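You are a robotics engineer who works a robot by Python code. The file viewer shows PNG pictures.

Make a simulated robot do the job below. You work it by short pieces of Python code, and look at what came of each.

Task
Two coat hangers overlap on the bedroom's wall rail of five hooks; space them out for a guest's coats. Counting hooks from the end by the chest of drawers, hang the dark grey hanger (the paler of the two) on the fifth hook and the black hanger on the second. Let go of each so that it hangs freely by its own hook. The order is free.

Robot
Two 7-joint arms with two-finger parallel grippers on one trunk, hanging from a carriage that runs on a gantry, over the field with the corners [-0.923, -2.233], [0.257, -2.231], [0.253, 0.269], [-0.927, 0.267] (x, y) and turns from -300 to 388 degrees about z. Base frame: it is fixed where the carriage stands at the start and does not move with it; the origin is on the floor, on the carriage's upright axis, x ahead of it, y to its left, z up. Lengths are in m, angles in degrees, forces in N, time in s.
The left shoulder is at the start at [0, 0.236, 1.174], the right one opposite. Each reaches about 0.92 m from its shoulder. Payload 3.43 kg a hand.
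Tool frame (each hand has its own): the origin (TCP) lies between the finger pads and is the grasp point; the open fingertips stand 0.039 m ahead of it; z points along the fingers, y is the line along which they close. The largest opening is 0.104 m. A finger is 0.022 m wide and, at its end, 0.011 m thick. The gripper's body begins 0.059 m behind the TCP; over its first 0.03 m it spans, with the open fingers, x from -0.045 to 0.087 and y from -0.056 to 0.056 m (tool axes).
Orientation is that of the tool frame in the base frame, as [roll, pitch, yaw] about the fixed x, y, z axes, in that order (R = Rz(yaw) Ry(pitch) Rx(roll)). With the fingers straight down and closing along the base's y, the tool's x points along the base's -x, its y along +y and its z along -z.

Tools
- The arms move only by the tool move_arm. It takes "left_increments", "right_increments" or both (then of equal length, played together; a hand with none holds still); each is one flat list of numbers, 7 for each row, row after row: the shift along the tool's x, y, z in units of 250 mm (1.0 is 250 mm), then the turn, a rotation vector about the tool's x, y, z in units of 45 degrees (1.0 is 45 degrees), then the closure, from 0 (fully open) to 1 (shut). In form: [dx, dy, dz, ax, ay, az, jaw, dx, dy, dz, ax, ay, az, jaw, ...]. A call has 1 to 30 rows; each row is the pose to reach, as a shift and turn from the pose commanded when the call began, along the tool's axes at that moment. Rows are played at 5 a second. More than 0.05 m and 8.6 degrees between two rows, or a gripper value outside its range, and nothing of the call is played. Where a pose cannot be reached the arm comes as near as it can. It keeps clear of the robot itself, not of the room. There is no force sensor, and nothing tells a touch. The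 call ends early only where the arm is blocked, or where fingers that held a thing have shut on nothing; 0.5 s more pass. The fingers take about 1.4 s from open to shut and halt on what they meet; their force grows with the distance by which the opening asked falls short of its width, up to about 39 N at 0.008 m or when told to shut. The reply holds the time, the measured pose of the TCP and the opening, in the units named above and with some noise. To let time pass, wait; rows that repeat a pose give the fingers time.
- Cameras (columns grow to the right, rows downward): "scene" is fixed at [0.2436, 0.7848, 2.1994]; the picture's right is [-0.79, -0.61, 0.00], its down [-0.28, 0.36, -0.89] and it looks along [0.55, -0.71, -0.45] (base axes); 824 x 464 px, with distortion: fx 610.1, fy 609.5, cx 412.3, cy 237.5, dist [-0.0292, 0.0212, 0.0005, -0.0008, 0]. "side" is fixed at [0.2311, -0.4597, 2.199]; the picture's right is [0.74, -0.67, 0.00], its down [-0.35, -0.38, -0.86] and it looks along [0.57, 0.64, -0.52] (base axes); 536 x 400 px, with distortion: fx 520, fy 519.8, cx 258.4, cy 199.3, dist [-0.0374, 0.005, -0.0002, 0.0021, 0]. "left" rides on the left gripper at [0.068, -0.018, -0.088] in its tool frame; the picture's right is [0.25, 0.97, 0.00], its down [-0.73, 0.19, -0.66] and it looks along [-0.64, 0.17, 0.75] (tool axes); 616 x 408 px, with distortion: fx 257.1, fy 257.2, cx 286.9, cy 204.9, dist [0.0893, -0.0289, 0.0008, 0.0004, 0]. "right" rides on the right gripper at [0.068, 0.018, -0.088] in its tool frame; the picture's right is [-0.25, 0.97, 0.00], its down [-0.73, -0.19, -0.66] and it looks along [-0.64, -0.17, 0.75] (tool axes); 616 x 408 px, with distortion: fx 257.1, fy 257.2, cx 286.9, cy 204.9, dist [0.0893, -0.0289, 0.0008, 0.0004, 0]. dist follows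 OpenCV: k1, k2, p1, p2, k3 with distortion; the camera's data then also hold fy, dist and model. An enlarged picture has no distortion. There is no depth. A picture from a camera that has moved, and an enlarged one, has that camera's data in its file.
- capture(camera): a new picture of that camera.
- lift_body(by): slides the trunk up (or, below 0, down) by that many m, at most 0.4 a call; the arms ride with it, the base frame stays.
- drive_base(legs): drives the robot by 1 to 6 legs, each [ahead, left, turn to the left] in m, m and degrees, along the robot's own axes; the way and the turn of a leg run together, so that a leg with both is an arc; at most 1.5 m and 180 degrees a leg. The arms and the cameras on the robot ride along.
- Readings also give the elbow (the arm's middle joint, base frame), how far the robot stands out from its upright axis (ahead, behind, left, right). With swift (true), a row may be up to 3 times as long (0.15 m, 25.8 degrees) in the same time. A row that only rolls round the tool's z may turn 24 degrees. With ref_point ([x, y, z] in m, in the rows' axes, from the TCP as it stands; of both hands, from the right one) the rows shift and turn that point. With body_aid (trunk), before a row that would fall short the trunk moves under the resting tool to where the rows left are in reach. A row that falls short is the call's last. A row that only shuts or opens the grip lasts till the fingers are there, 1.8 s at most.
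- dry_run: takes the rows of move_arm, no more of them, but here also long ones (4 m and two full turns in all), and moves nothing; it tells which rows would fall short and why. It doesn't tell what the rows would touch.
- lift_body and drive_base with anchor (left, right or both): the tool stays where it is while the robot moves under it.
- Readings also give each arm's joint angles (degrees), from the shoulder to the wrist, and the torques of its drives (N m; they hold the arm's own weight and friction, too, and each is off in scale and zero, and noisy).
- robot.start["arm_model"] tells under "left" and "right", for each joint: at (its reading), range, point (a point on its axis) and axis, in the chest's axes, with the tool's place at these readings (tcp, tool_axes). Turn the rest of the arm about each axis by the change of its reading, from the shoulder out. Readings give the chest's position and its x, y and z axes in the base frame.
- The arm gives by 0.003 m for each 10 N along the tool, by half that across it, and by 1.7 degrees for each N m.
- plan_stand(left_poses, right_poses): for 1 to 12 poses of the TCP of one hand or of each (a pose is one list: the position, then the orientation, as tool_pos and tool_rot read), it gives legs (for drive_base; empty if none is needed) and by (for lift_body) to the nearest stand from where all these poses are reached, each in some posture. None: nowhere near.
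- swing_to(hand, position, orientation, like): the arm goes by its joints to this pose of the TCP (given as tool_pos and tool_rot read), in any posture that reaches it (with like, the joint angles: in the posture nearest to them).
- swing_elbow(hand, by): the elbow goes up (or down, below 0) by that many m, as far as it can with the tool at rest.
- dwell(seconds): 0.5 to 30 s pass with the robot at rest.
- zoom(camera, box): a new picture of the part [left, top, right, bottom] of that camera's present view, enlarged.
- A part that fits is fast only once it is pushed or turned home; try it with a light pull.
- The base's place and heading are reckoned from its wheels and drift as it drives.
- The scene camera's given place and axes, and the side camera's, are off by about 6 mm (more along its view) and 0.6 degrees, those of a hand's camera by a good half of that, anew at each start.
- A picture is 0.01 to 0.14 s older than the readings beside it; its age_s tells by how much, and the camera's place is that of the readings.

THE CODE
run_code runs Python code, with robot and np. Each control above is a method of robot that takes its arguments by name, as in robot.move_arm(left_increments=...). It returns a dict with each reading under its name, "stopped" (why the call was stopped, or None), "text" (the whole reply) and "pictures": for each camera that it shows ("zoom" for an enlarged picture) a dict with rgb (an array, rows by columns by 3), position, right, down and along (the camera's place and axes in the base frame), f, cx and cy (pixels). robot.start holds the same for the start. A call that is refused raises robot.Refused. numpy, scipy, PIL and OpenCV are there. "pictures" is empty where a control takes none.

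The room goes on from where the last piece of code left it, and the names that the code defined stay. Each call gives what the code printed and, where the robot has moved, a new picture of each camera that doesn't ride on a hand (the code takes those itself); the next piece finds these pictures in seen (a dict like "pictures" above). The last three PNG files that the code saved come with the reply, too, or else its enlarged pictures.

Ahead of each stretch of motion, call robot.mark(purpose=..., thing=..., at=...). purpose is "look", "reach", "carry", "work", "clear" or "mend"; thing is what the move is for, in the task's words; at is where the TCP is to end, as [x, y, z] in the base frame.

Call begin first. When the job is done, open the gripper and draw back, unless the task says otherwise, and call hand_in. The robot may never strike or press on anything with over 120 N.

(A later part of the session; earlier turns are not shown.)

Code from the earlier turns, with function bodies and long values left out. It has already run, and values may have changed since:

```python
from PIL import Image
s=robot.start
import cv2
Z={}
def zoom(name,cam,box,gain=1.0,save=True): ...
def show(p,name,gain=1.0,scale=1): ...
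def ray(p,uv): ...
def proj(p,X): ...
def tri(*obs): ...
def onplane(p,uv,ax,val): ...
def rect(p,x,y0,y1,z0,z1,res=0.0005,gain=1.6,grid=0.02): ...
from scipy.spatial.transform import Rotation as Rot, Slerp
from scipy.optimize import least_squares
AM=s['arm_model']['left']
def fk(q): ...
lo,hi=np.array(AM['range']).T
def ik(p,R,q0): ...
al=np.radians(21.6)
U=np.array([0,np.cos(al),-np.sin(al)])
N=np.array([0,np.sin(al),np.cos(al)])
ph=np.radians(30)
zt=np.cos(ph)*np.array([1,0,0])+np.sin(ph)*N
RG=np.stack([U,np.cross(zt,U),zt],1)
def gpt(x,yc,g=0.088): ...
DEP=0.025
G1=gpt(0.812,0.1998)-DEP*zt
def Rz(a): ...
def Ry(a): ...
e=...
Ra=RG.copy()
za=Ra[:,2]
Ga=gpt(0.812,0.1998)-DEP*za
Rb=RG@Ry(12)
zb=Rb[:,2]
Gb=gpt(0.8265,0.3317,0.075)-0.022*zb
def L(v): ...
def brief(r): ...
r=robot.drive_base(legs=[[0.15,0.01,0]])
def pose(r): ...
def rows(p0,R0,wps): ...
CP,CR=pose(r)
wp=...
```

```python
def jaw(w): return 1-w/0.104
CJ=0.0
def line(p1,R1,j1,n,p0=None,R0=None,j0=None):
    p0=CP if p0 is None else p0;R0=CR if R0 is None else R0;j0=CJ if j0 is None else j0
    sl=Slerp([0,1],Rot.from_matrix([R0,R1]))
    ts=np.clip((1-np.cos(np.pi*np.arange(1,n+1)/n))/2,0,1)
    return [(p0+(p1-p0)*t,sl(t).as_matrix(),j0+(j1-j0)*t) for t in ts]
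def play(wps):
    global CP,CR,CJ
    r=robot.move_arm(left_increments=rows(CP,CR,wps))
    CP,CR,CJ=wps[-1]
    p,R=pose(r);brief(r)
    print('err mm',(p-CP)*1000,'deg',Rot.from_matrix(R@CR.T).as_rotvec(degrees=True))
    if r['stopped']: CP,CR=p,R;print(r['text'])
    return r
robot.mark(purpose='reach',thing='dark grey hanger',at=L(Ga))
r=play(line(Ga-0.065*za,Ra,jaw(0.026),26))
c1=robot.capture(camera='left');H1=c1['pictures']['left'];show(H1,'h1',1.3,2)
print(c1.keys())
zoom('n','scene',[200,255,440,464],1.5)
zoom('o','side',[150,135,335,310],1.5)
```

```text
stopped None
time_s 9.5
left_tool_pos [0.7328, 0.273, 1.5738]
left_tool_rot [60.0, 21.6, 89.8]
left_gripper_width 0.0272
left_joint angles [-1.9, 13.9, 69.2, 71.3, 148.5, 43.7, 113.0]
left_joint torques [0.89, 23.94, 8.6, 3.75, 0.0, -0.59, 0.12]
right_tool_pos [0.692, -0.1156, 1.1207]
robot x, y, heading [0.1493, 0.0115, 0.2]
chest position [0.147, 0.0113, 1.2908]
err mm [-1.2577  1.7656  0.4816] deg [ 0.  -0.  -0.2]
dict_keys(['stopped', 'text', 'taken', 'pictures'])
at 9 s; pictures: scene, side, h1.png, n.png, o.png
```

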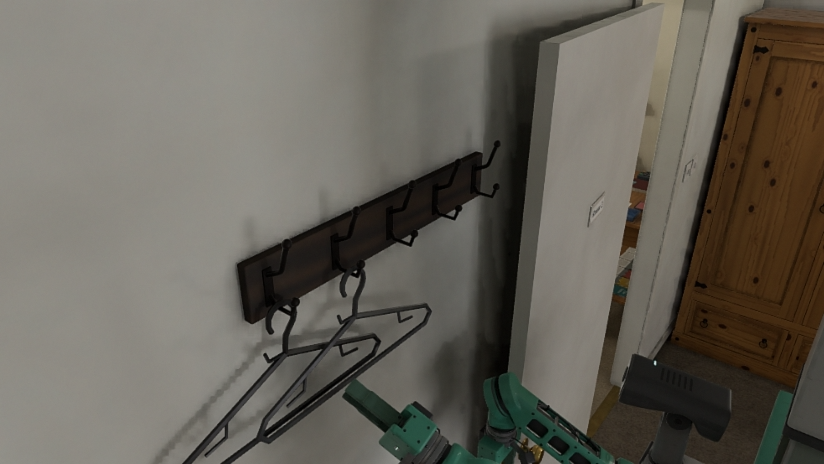

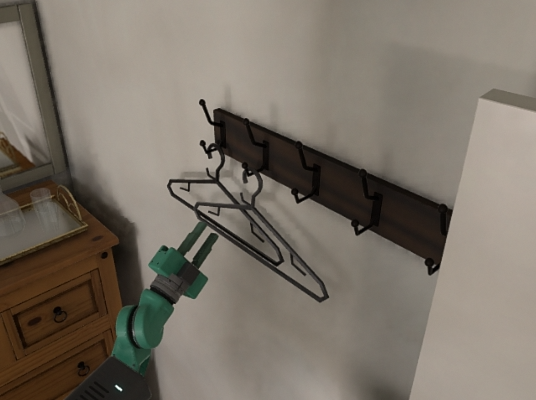

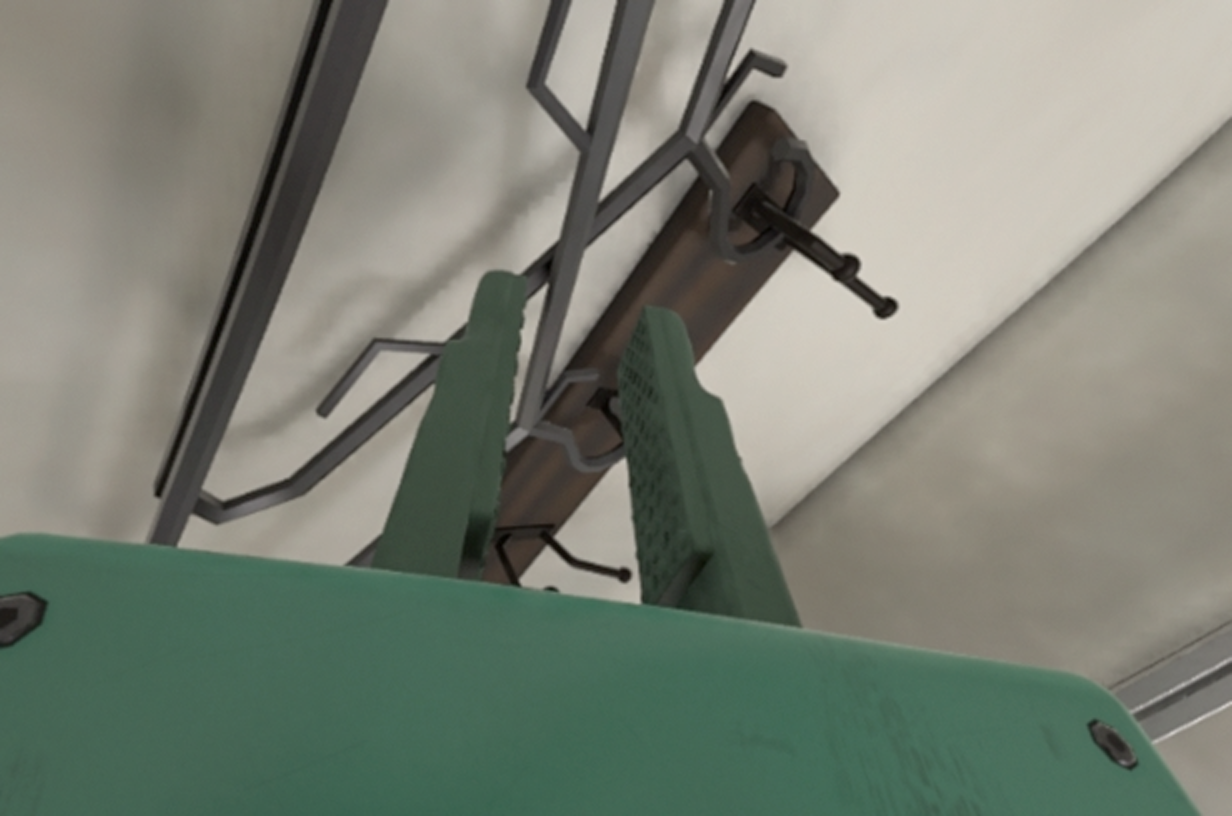

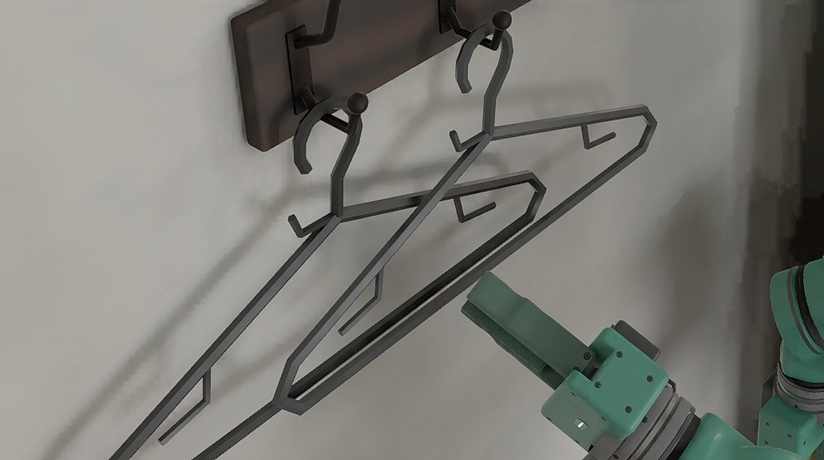

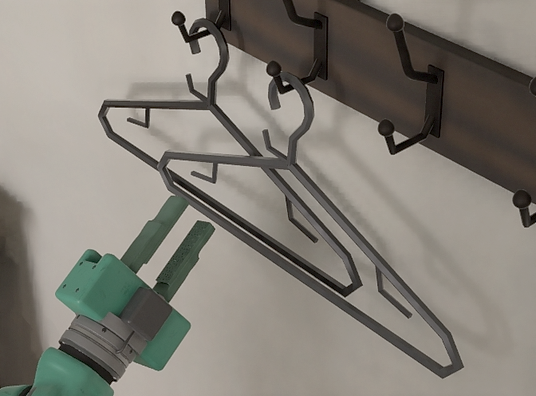

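```python
PM,RM=pose(r)
# model points (fixed-camera frame) from the present zooms, and their pixels in the hand picture
obs=[('low1',(357,103),(179,19),(846,267)),('neck1',(337,216),(211,104),(689,141)),('neck2',(488,136),(291,163),(526,429)),
('acc1tip',(292,218),(189,76),(781,69)),('acc1knee',(301,233),(192,92),(753,58)),('guh_knee',(378,296),(214,180),(536,84)),('buh_knee',(464,218),(290,220),(376,345)),('buh_tip',(494,205),(316,240),(321,413)),('b_rcorner',(542,189),(358,285),(218,514)),('acc2tip',(453,133),(265,131),(594,377))]
Xs=np.array([tri((Z['n'],a),(Z['o'],b))[0] for _,a,b,_ in obs]+[[0.7981,0.3317,1.8375],[0.7972,0.0685,1.8374]]);uv=(np.array([o[3] for o in obs]+[(885,307),(625,575)])-0.5)/2
print(Xs)
f=lambda t:(proj(H1,Xs+t)-uv).ravel()
so=least_squares(f,np.zeros(3));print('offset',so.x,so.fun.reshape(-1,2).round(1).tolist())
c=Xs.mean(0)
f6=lambda t:(proj(H1,(Xs-c)@Rot.from_rotvec(t[3:]).as_matrix().T+c+t[:3])-uv).ravel()
s6=least_squares(f6,np.zeros(6));print('6dof',s6.x[:3],np.degrees(s6.x[3:]),np.abs(s6.fun).max())
def overlay(p,name,polys,gain=1.5,scale=1):
    im=(255*(p['rgb']/255.)**(1/gain)).astype(np.uint8)
    im=cv2.resize(im,None,fx=scale,fy=scale,interpolation=cv2.INTER_CUBIC)
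    for P,col in polys:
        u=(proj(p,np.array(P))+0.5)*scale-0.5
        cv2.polylines(im,[np.round(u*16).astype(np.int32)],False,col,1,cv2.LINE_AA,4)
    Image.fromarray(im).save(name+'.png')
def fingers(P,R,w):
    o=[]
    for sg in(1,-1):
        a,b=sg*w/2,sg*(w/2+0.011)
        o.append([P+R@v for v in np.array([[.011,a,-.02],[.011,a,.039],[.011,b,.039],[-.011,b,.039],[-.011,a,.039],[.011,a,.039],[-.011,a,.039],[-.011,a,-.02]])])
    return o
zoom('p','scene',[325,365,425,435],save=False);zoom('q','side',[160,205,250,275],save=False)
for k in 'pq': overlay(Z[k],k,[(F,(255,0,0)) for F in fingers(PM-so.x,RM,0.0272)],scale=1 if k=='p' else 1.5)
overlay(H1,'h1o',[(F,(255,0,0)) for F in fingers(PM,RM,0.0272)],scale=2)
```

```text
[[0.7939 0.3316 1.7507]
 [0.8256 0.3322 1.6503]
 [0.8115 0.2005 1.6497]
 [0.8267 0.3663 1.668 ]
 [0.8259 0.3613 1.6529]
 [0.8125 0.3152 1.5774]
 [0.8245 0.2156 1.5766]
 [0.8259 0.1823 1.5695]
 [0.8257 0.1258 1.551 ]
 [0.8115 0.2344 1.6691]
 [0.7981 0.3317 1.8375]
 [0.7972 0.0685 1.8374]]
offset [-0.0034  0.0007  0.0005] [[-0.7, 0.8], [1.2, -1.1], [0.0, -2.3], [-2.1, -0.4], [-1.4, 0.1], [0.4, -0.8], [0.9, 2.2], [0.7, -0.2], [-0.4, 0.8], [0.3, -0.9], [1.1, 1.4], [0.5, 1.7]]
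6dof [-0.0034  0.0005  0.0002] [-0.183   0.2758  0.6262] 2.576621299252139
at 9 s; pictures: p.png, q.png, h1o.png
```

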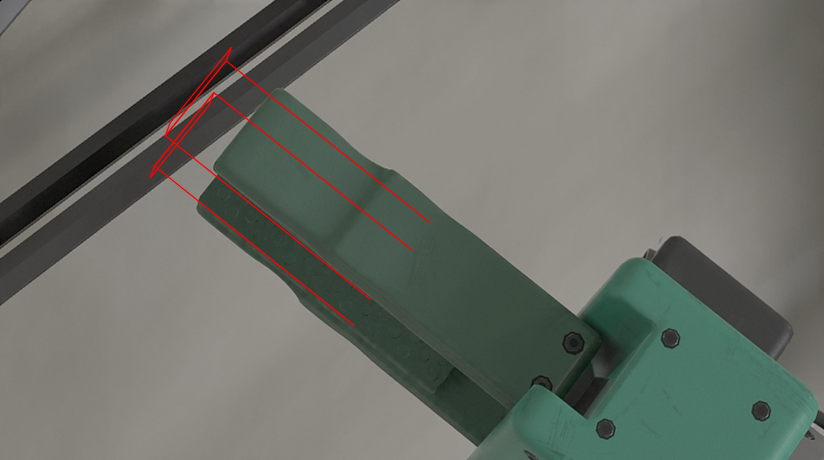

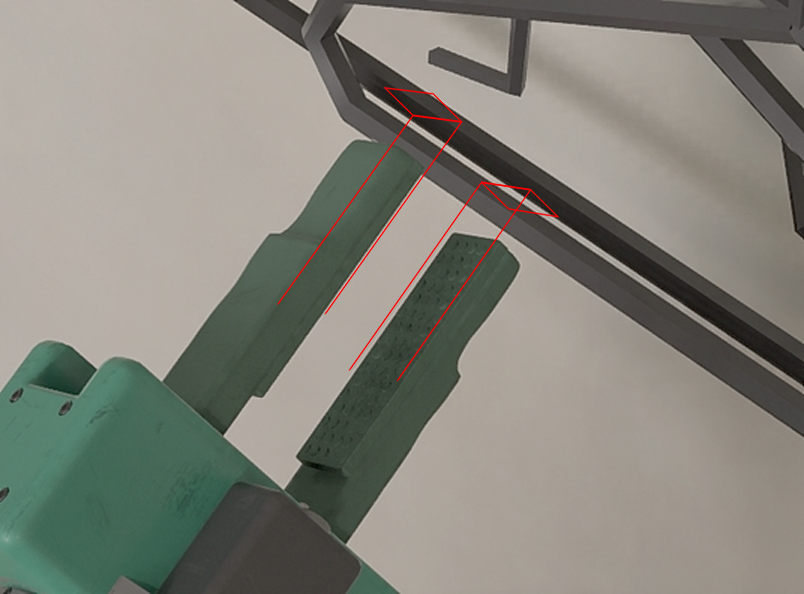

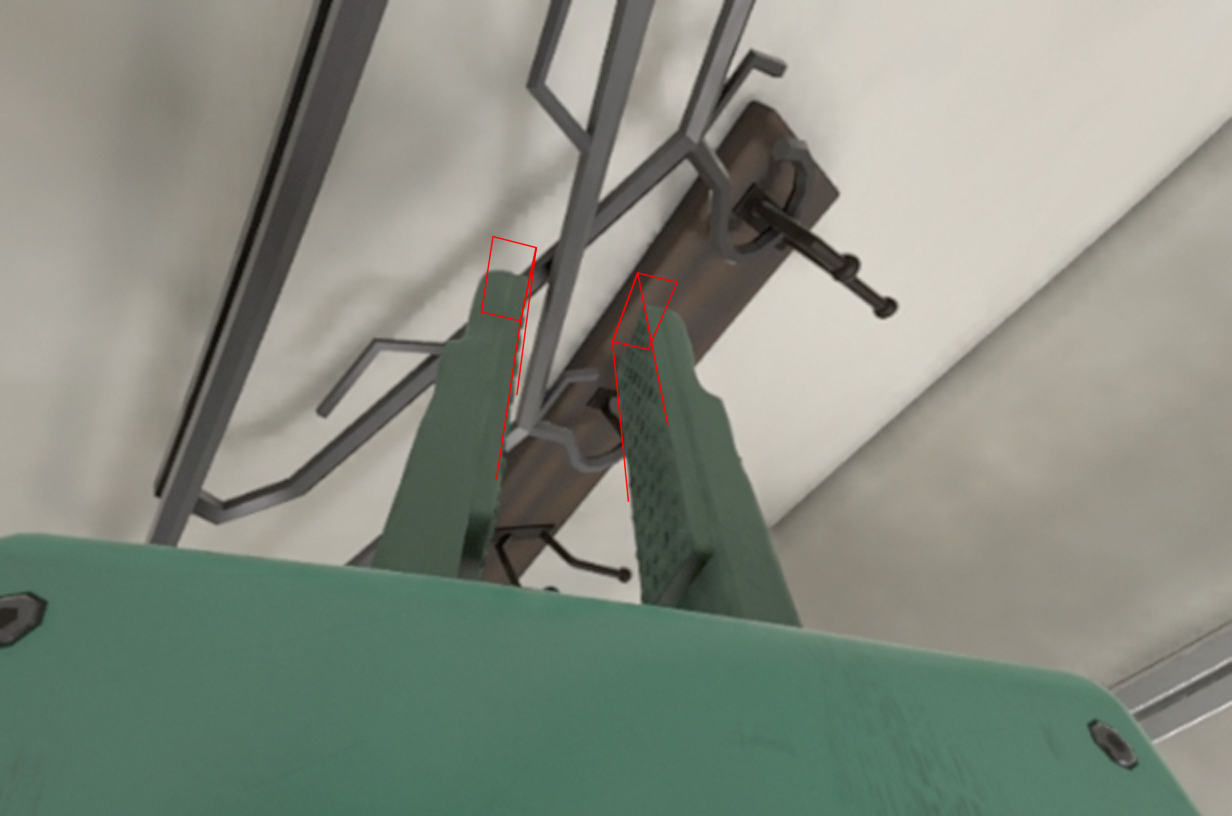

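```python
H1f=dict(H1);H1f['position']=H1['position']-so.x
q=lambda u:(np.array(u)+0.5)/1.5-0.5
h=lambda u:(np.array(u)+0.5)/2-0.5
for n,ob in [('up outer +x',[(Z['p'],(215,163)),(Z['q'],q((353,140))),(H1f,h((682,314)))]),
 ('up inner -x',[(Z['p'],(280,87)),(Z['q'],q((426,170))),(H1f,h((618,368)))]),
 ('low inner +x',[(Z['p'],(199,200)),(Z['q'],q((453,232))),(H1f,h((527,277)))]),
 ('low padbase +x',[(Z['p'],(437,387)),(Z['q'],q((297,460))),(H1f,h((492,515)))])]:
    X,res=tri(*ob);X2,_=tri(*ob[:2]);print(n,X,'tool',RM.T@(X-PM)*1000,'fixed only',RM.T@(X2-PM)*1000,[np.linalg.norm(a).round(1) for a in res])
for g in (0.05,0.088,0.112): print(g,RM.T@(gpt(0.812,0.2003,g)-PM)*1000,(proj(H1f,gpt(0.812,0.2003,g))+.5)*2-.5)
```

```text
up outer +x [0.7455 0.2943 1.5995] tool [10.4057 21.2237 26.8073] fixed only [11.1021 20.4846 27.226 ] [np.float64(1.4), np.float64(0.9), np.float64(1.0)]
up inner -x [0.7505 0.2703 1.601 ] tool [-12.4514  12.2259  27.4542] fixed only [-13.666   12.6602  26.7977] [np.float64(1.7), np.float64(1.5), np.float64(1.5)]
low inner +x [0.7652 0.2816 1.5692] tool [  9.7676 -17.1294  27.5086] fixed only [ 10.1879 -17.4498  27.7049] [np.float64(1.1), np.float64(0.8), np.float64(0.5)]
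low padbase +x [0.7051 0.2686 1.5367] tool [  9.4843 -17.4327 -42.089 ] fixed only [  9.4638 -18.0687 -42.1245] [np.float64(1.2), np.float64(1.3), np.float64(0.5)]
0.05 [-41.6123  -1.3713  90.7515] [[552.0071 327.472 ]]
0.088 [-0.7425 -1.3051 90.6366] [[578.7691 227.9886]]
0.112 [25.07   -1.2632 90.564 ] [[600.5223 146.5721]]
at 9 s; pictures: none, as the robot has not moved
```

```python
# work from here in the fixed cameras' frame; PIN = pinch point in tool axes (14 mm behind the tips)
CP,CR=PM.copy(),RM.copy()
PIN=np.array([-0.0013,-0.0024,0.0135])
Ga=gpt(0.812,0.2003,0.090)-Ra@PIN
robot.mark(purpose='reach',thing='dark grey hanger',at=L(Ga))
r=play(line(Ga,Ra,CJ,6))
H2=robot.capture(camera='left')['pictures']['left'];show(H2,'h2',1.3,2)
zoom('p','scene',[270,325,390,405],1.5);zoom('q','side',[195,175,275,235],1.5)
```

```text
stopped None
time_s 11.0
left_tool_pos [0.7998, 0.2886, 1.6106]
left_tool_rot [60.0, 21.7, 90.4]
left_gripper_width 0.0272
left_joint angles [0.1, 32.7, 61.7, 55.4, 150.0, 38.4, 116.1]
left_joint torques [0.88, 27.36, 8.74, 4.62, 0.0, -0.61, 0.07]
right_tool_pos [0.6921, -0.1156, 1.1207]
robot x, y, heading [0.1493, 0.0115, 0.2]
chest position [0.147, 0.0114, 1.2908]
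err mm [ 0.6913 -1.189   1.0556] deg [-0.1    -0.0003  0.4   ]
at 11 s; pictures: scene, side, h2.png, p.png, q.png
```

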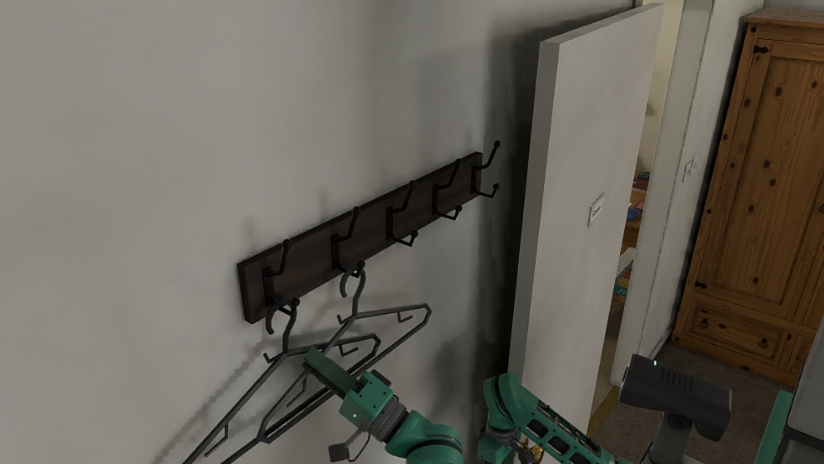

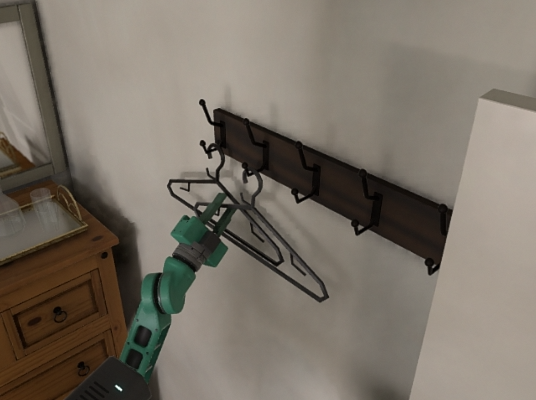

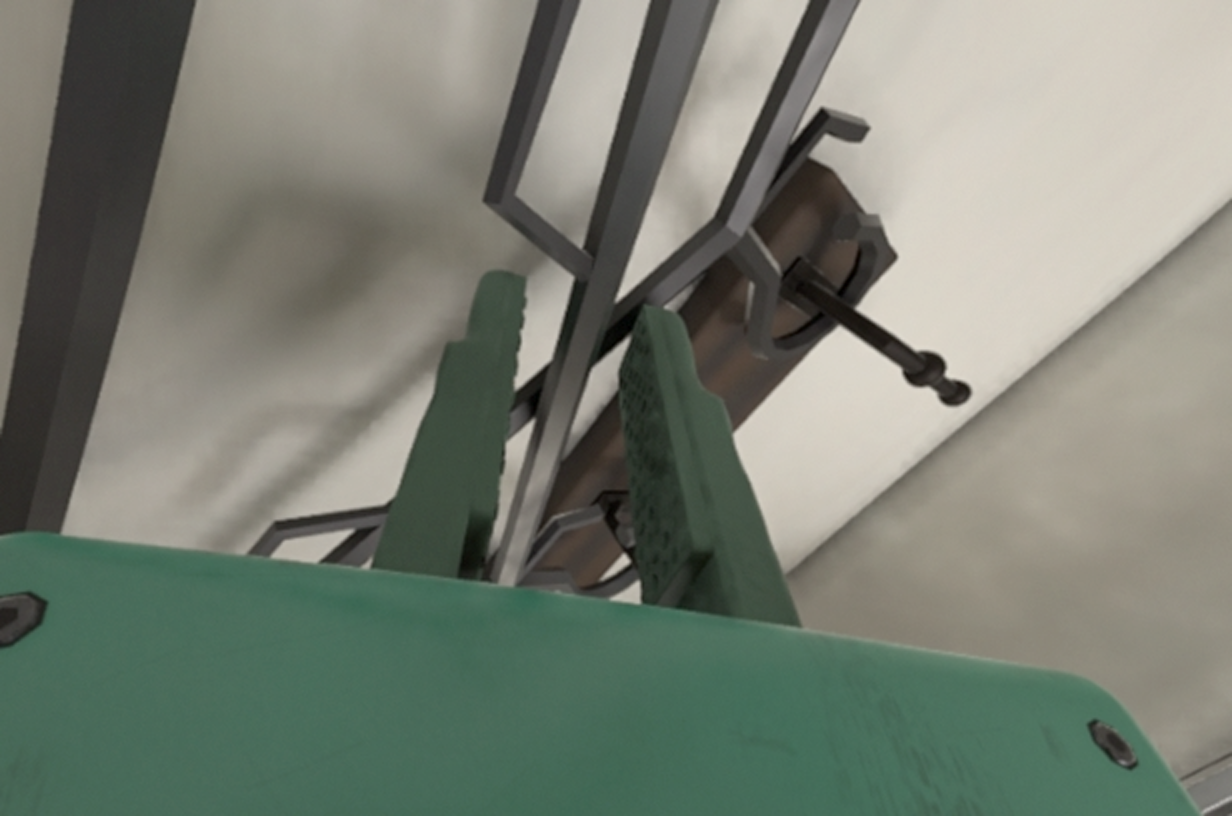

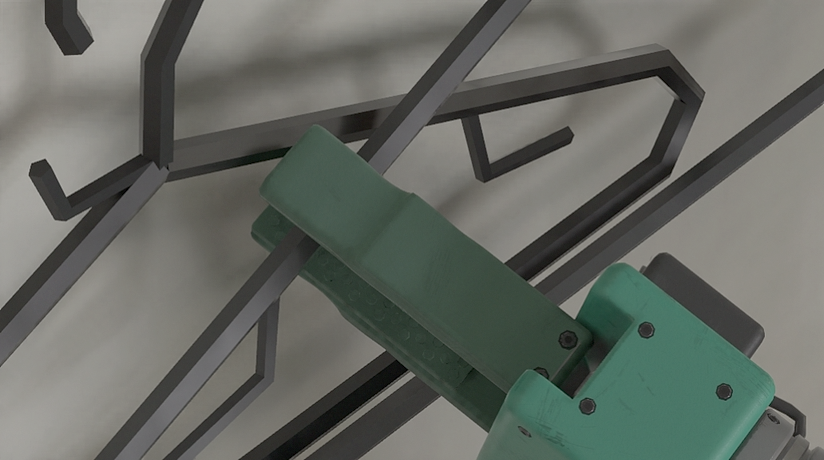

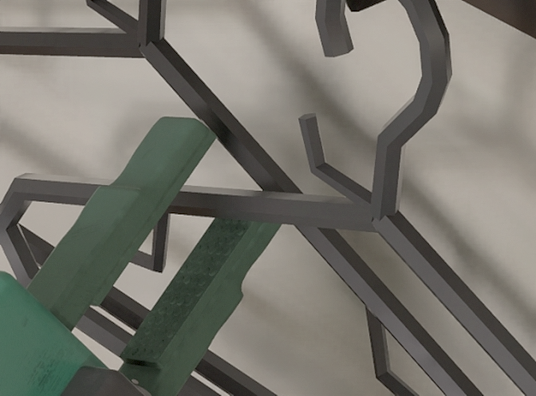

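```python
r=play([(CP,CR,1.0)])
# hanger centre-line model (y to the left, z up, from the centre of its hook's loop)
HC=1.712
def hanger(C,R=np.eye(3)):
    a=np.radians(np.linspace(-20,212,13))
    ps=[[(0,1.650),(.192,1.574),(.205,1.552),(.19,1.535),(-.19,1.535),(-.205,1.552),(-.192,1.574),(0,1.650),(0,1.679)]+[(-.0245*np.cos(t),HC-0.001+.0245*np.sin(t)) for t in a],
        [(0,1.652),(.030,1.653),(.035,1.669)],[(.112,1.605),(.115,1.577),(.15,1.570)],[(-.112,1.605),(-.115,1.577),(-.15,1.570)]]
    return [[C+R@np.array([0,y,z-HC]) for y,z in P] for P in ps]
zoom('n','scene',[200,255,440,464],save=False);zoom('o','side',[150,135,335,310],save=False)
pl=[(P,(255,0,0)) for P in hanger(np.array([0.8115,0.2,HC]))]+[(P,(0,255,255)) for P in hanger(np.array([0.826,0.3318,HC]))]
overlay(Z['n'],'n',pl,scale=1.5);overlay(Z['o'],'o',pl,scale=2)
H3=robot.capture(camera='left')['pictures']['left'];show(H3,'h3',1.3,1)
```

```text
stopped None
time_s 12.1
left_tool_pos [0.8, 0.2886, 1.6104]
left_tool_rot [60.1, 21.7, 90.4]
left_gripper_width 0.0102
left_joint angles [0.1, 32.8, 61.7, 55.3, 149.9, 38.5, 116.1]
left_joint torques [0.49, 28.16, 8.65, 4.49, -0.08, -0.61, 0.12]
right_tool_pos [0.6921, -0.1156, 1.1207]
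robot x, y, heading [0.1493, 0.0115, 0.2]
chest position [0.147, 0.0113, 1.2908]
err mm [ 0.8913 -1.189   0.8556] deg [-0.1003  0.0926  0.3631]
at 12 s; pictures: scene, side, n.png, o.png, h3.png
```

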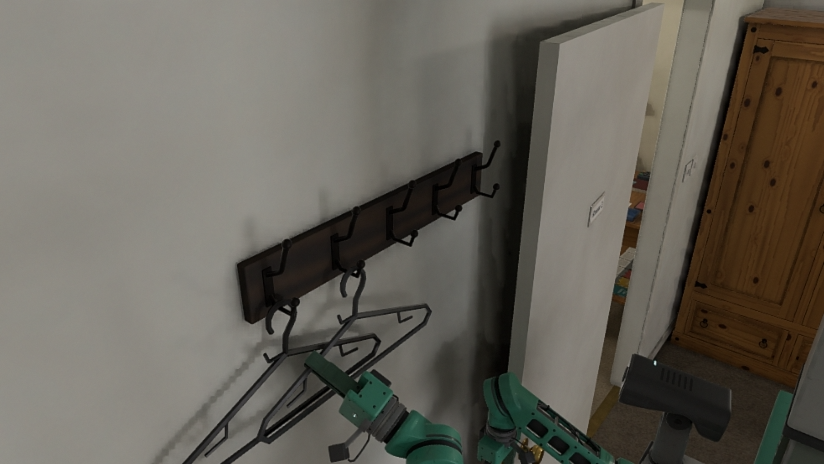

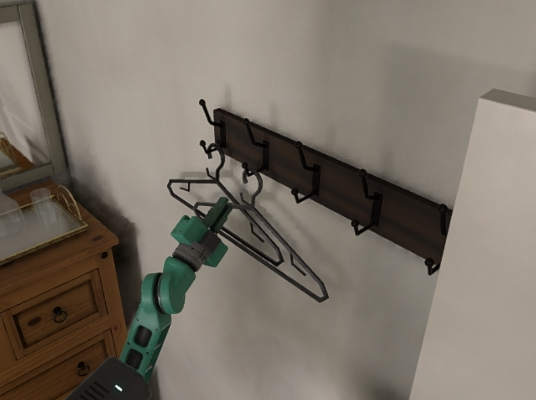

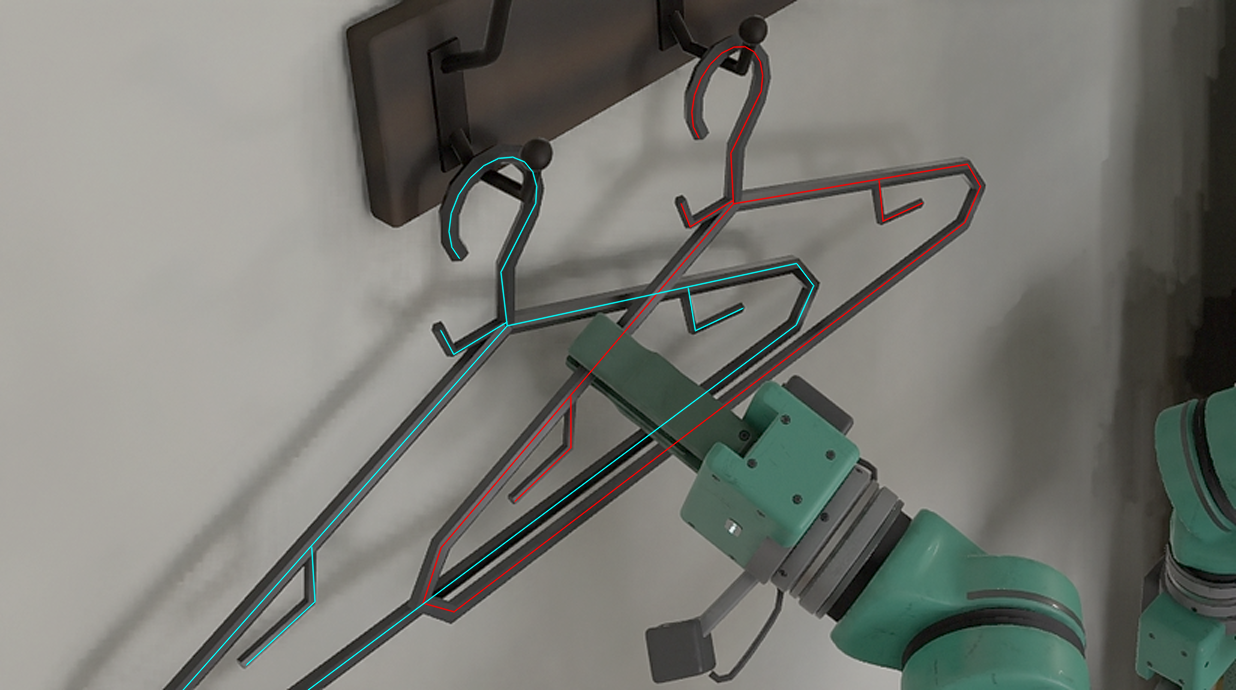

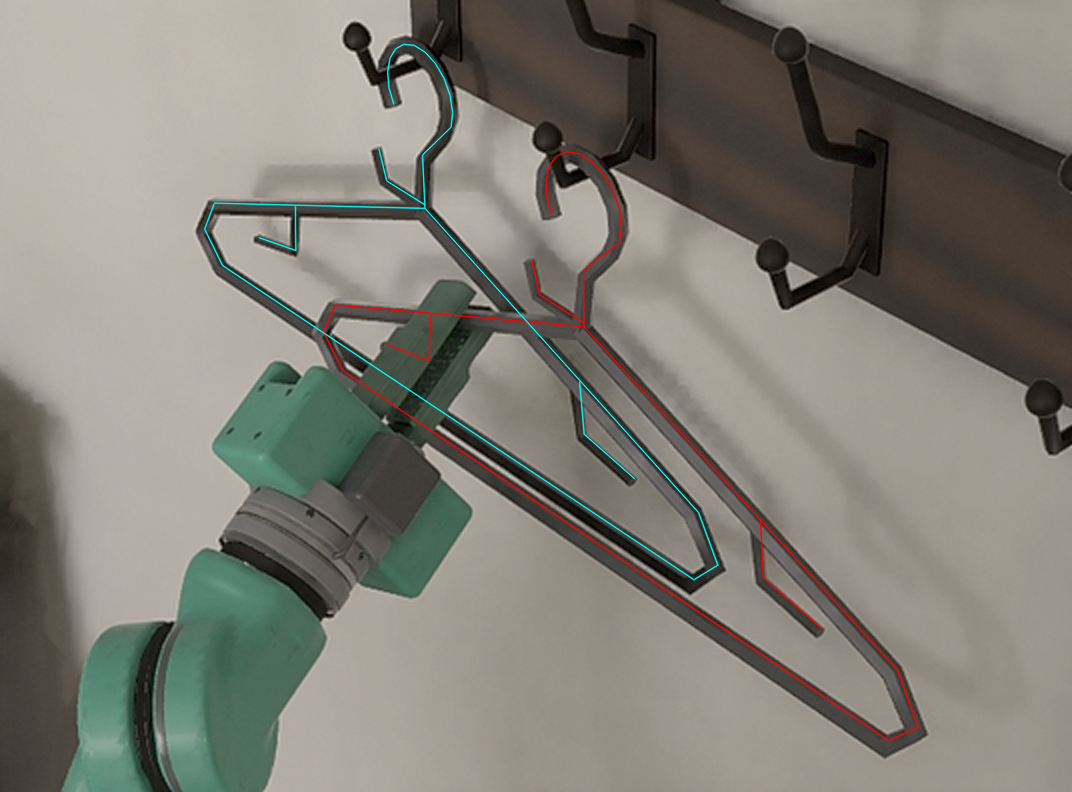

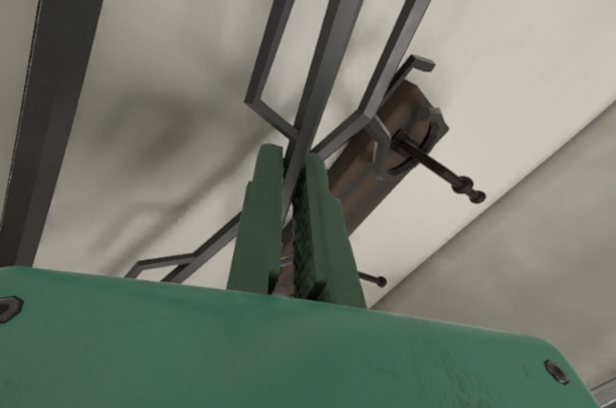

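```python
C0=np.array([0.8115,0.2,HC]);OFF=CP-C0;RH=CR.copy()
def hp(x,y,z,yaw=0,j=1.0): return (np.array([x,y,z])+Rz(yaw)@OFF,Rz(yaw)@RH,j)
robot.mark(purpose='carry',thing='dark grey hanger',at=L(hp(0.817,-0.1943,HC)[0]))
r=play([hp(x,0.2,z,a) for x,z,a in [(0.8095,1.714,2.5),(0.8078,1.720,5),(0.807,1.732,5.5),(0.8045,1.744,6),(0.796,1.749,6.5),(0.783,1.749,7),(0.771,1.749,7)]])
def held(r):
    p,R=pose(r);Rh=R@RH.T;return p-Rh@OFF,Rh
C,Rh=held(r);print(C)
zoom('n','scene',[220,225,480,455],save=False);zoom('o','side',[140,125,335,310],save=False)
pl=[(P,(255,0,0)) for P in hanger(C,Rh)]+[(P,(0,255,255)) for P in hanger(np.array([0.826,0.3318,HC]))]
overlay(Z['n'],'n',pl,scale=1.5);overlay(Z['o'],'o',pl,scale=2)
```

```text
stopped None
time_s 14.0
left_tool_pos [0.7482, 0.2877, 1.6467]
left_tool_rot [60.0, 21.4, 97.2]
left_gripper_width 0.0102
left_joint angles [-3.0, 32.5, 65.8, 58.8, 137.4, 48.5, 114.2]
left_joint torques [0.16, 27.18, 7.69, 3.57, -0.16, -0.63, 0.22]
right_tool_pos [0.6921, -0.1156, 1.1207]
robot x, y, heading [0.1493, 0.0115, 0.2]
chest position [0.147, 0.0113, 1.2908]
err mm [0.4415 0.0904 0.1556] deg [0.1985 0.0247 0.2   ]
[0.7718 0.1998 1.7488]
at 14 s; pictures: scene, side, n.png, o.png
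```

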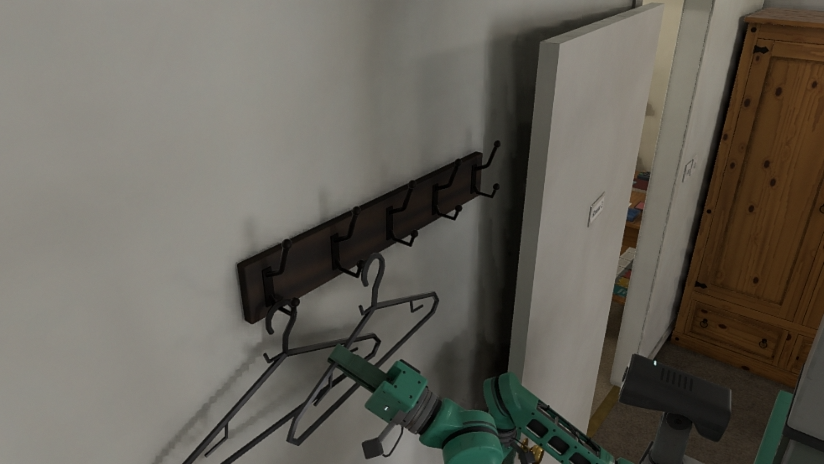

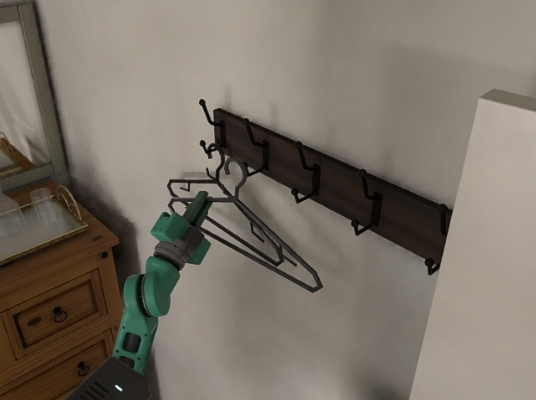

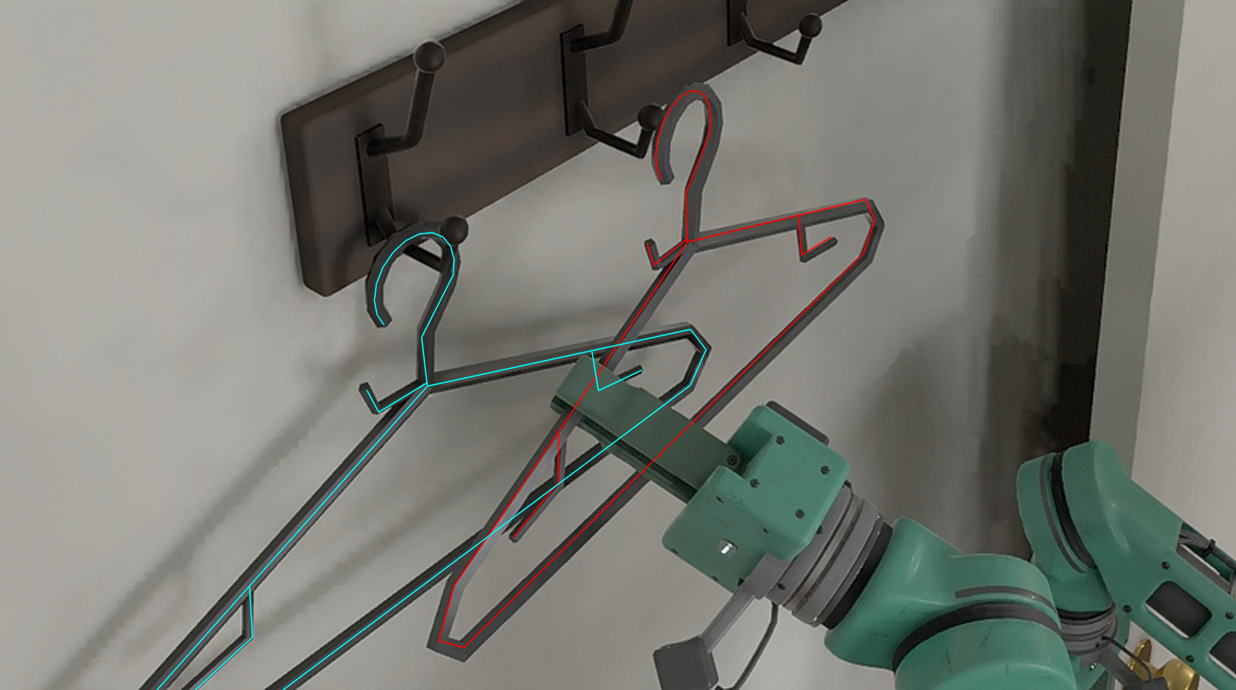

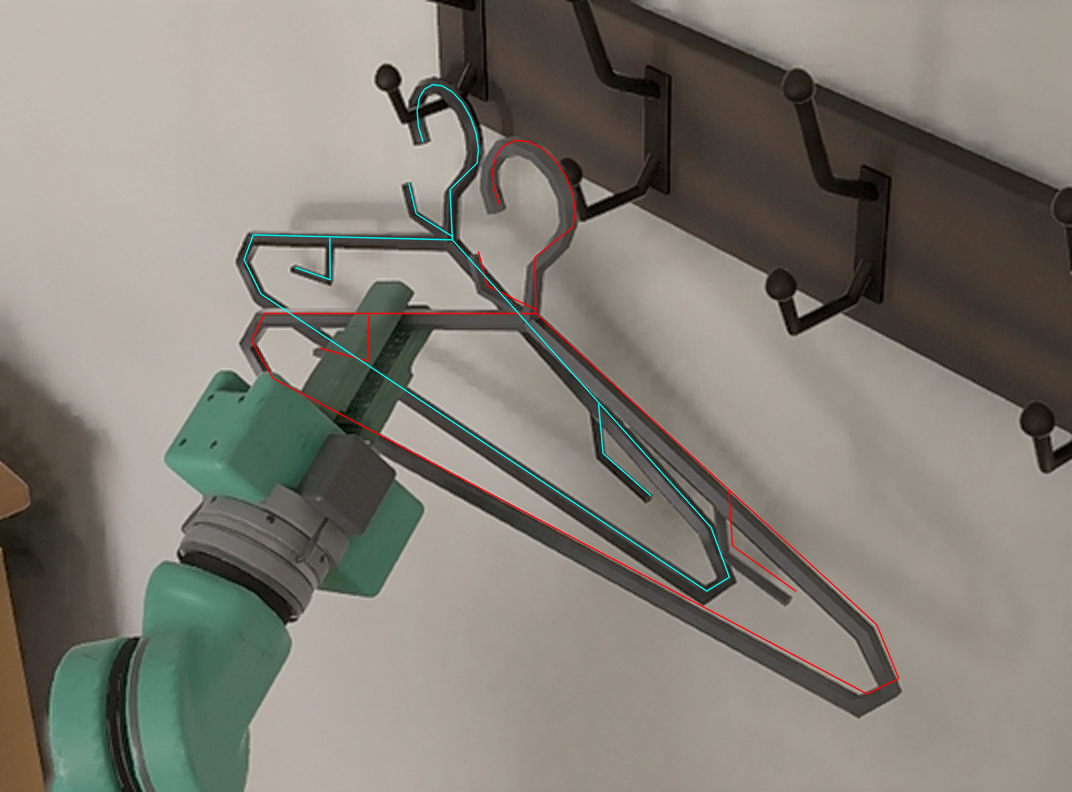

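```python
print('right wrist top',onplane(Z['n'],(727,296),1,-0.16))
Y5=-0.1943
w=line(*hp(0.768,Y5,1.750,7),15)
tail=[hp(0.815,Y5,1.749,1),hp(0.817,Y5,HC,0)];tail.append((tail[-1][0]-0.05*za,RH,1.0))
d=robot.dry_run(left_increments=rows(CP,CR,w+tail))['text'];print(d)
if 'every row is in reach' in d:
    r=play(w);C,Rh=held(r);print(C)
    zoom('n','scene',[420,130,560,370],save=False);zoom('o','side',[370,215,470,340],save=False);zoom('p','scene',[465,160,535,235],save=False)
    pl=[(P,(255,0,0)) for P in hanger(C,Rh)]
    overlay(Z['n'],'n',pl,scale=1.5);overlay(Z['o'],'o',pl,scale=2);overlay(Z['p'],'p',pl,1.8)
```

```text
right wrist top [ 0.7142 -0.16    1.3513]
every row is in reach
stopped None
time_s 17.5
left_tool_pos [0.7467, -0.1083, 1.6493]
left_tool_rot [60.0, 21.4, 97.3]
left_gripper_width 0.0102
left_joint angles [-44.8, 71.9, 28.3, 36.6, 70.9, 61.7, 148.3]
left_joint torques [1.28, 35.12, 9.65, 5.47, -0.53, -0.61, 0.12]
right_tool_pos [0.692, -0.1156, 1.1207]
robot x, y, heading [0.1493, 0.0115, 0.2]
chest position [0.1475, 0.0108, 1.2855]
err mm [ 1.9415 -1.6096  1.7556] deg [0.1984 0.0249 0.3   ]
[ 0.7704 -0.1961  1.7514]
at 17 s; pictures: scene, side, n.png, o.png, p.png
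```

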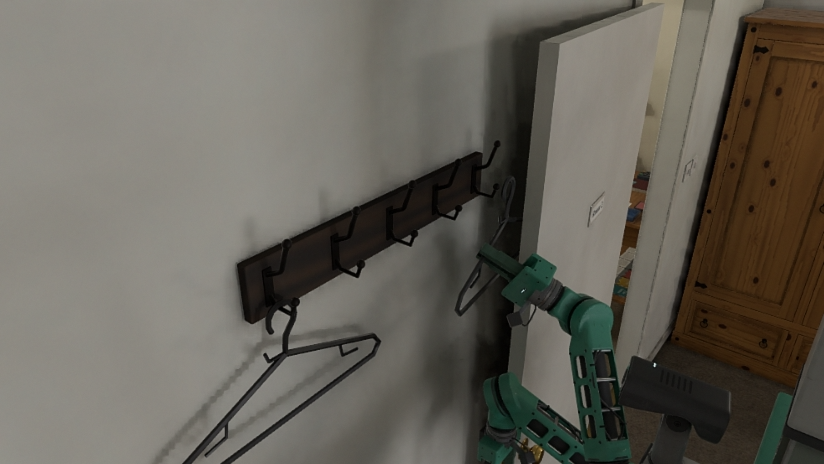

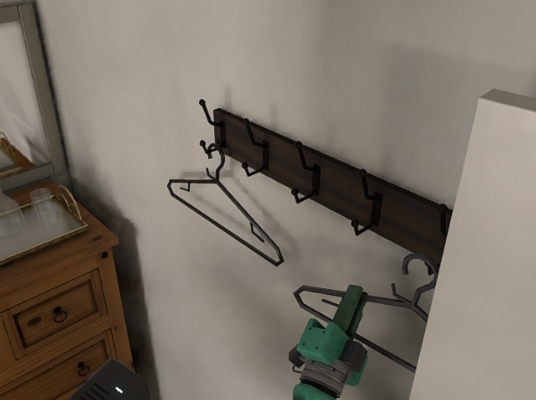

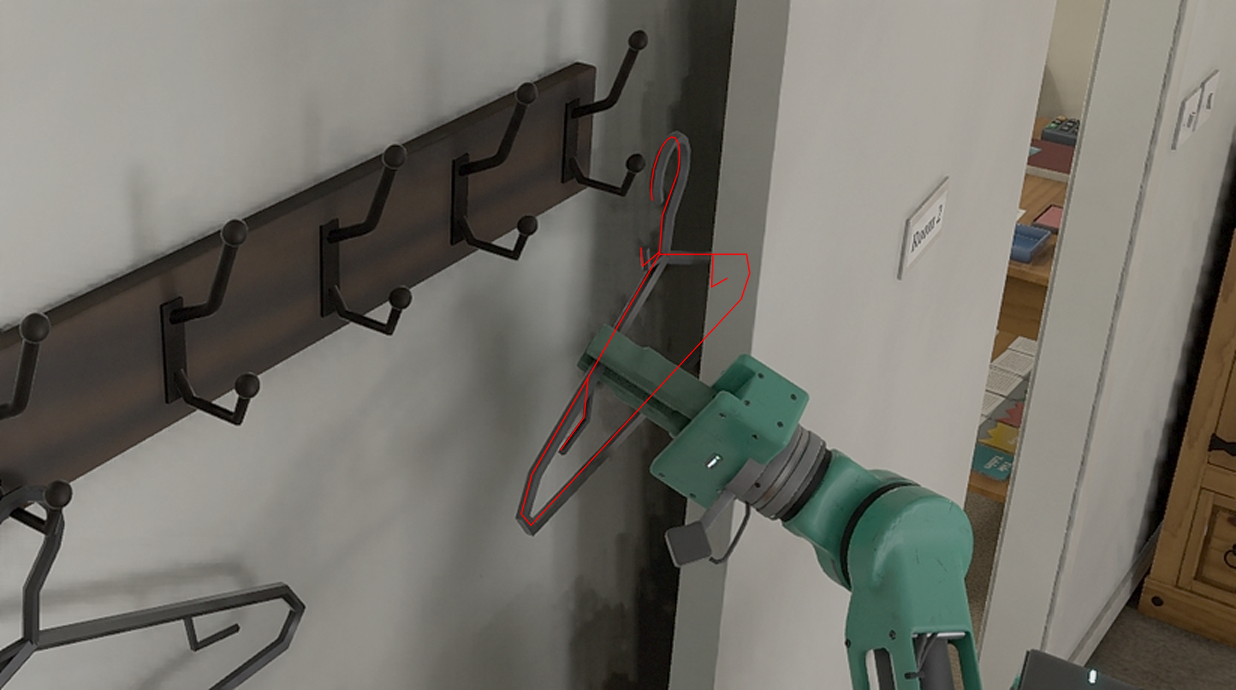

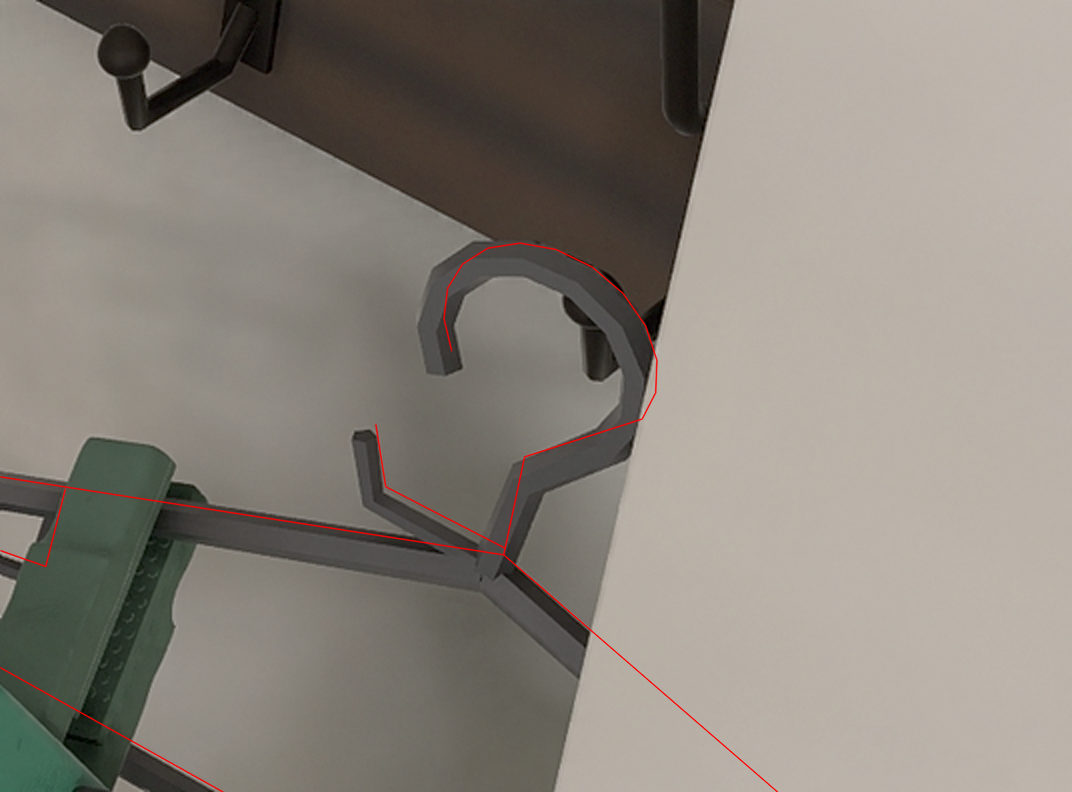

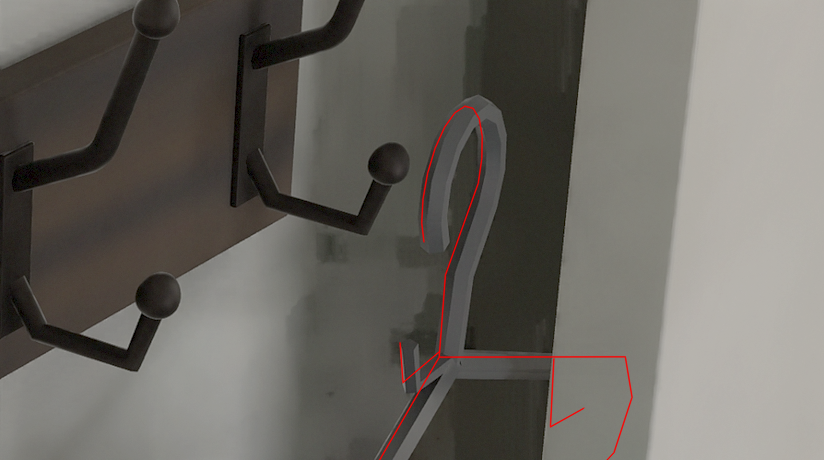

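```python
M=hanger(C,Rh);ds=[]
for mp,a,b in [(M[0][0],(452,363),(490,572)),(M[0][-1],(434,247),(444,371)),(M[1][-1],(409,345),(363,436))]:
    X,res=tri((Z['p'],a),(Z['o'],h(b)));ds.append(X-mp);print((X-mp)*1000,res)
Ct=C+np.mean(ds,0);E=Ct-np.array([0.768,Y5,1.750]);print('loop',Ct,'E',E)
assert np.abs(E).max()<0.007
r=play([hp(x-E[0],Y5-E[1],z-E[2],a) for x,z,a in [(0.773,1.749,7),(0.787,1.749,5.5),(0.801,1.748,4),(0.811,1.742,2.5),(0.816,1.731,1),(0.817,1.719,0),(0.817,1.7125,0)]])
zoom('n','scene',[420,130,560,370],1.5);zoom('o','side',[380,215,480,320],1.5);zoom('p','scene',[455,165,525,240],1.8)
```

```text
[-5.0664 -0.4047 -1.3984] [array([-0.3,  0. , -0.3]), array([ 0.3, -0. ,  0.3])]
[-3.569  -1.4104 -2.1249] [array([-0.5,  0. , -0.6]), array([ 0.5, -0. ,  0.6])]
[-3.9081  0.043  -0.6516] [array([-0.5,  0. , -0.5]), array([ 0.5, -0. ,  0.5])]
loop [ 0.7663 -0.1967  1.75  ] E [-0.0017 -0.0024  0.    ]
stopped None
time_s 19.3
left_tool_pos [0.8096, -0.102, 1.6113]
left_tool_rot [60.0, 21.5, 90.3]
left_gripper_width 0.0102
left_joint angles [-39.3, 71.1, 24.8, 35.9, 78.2, 51.1, 158.3]
left_joint torques [0.21, 36.87, 9.82, 5.72, -0.54, -0.41, 0.12]
right_tool_pos [0.692, -0.1156, 1.1207]
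robot x, y, heading [0.1493, 0.0115, 0.2]
chest position [0.1475, 0.0108, 1.2855]
err mm [3.2555 0.0794 1.3055] deg [0.1    0.0003 0.3   ]
at 19 s; pictures: scene, side, n.png, o.png, p.png
```

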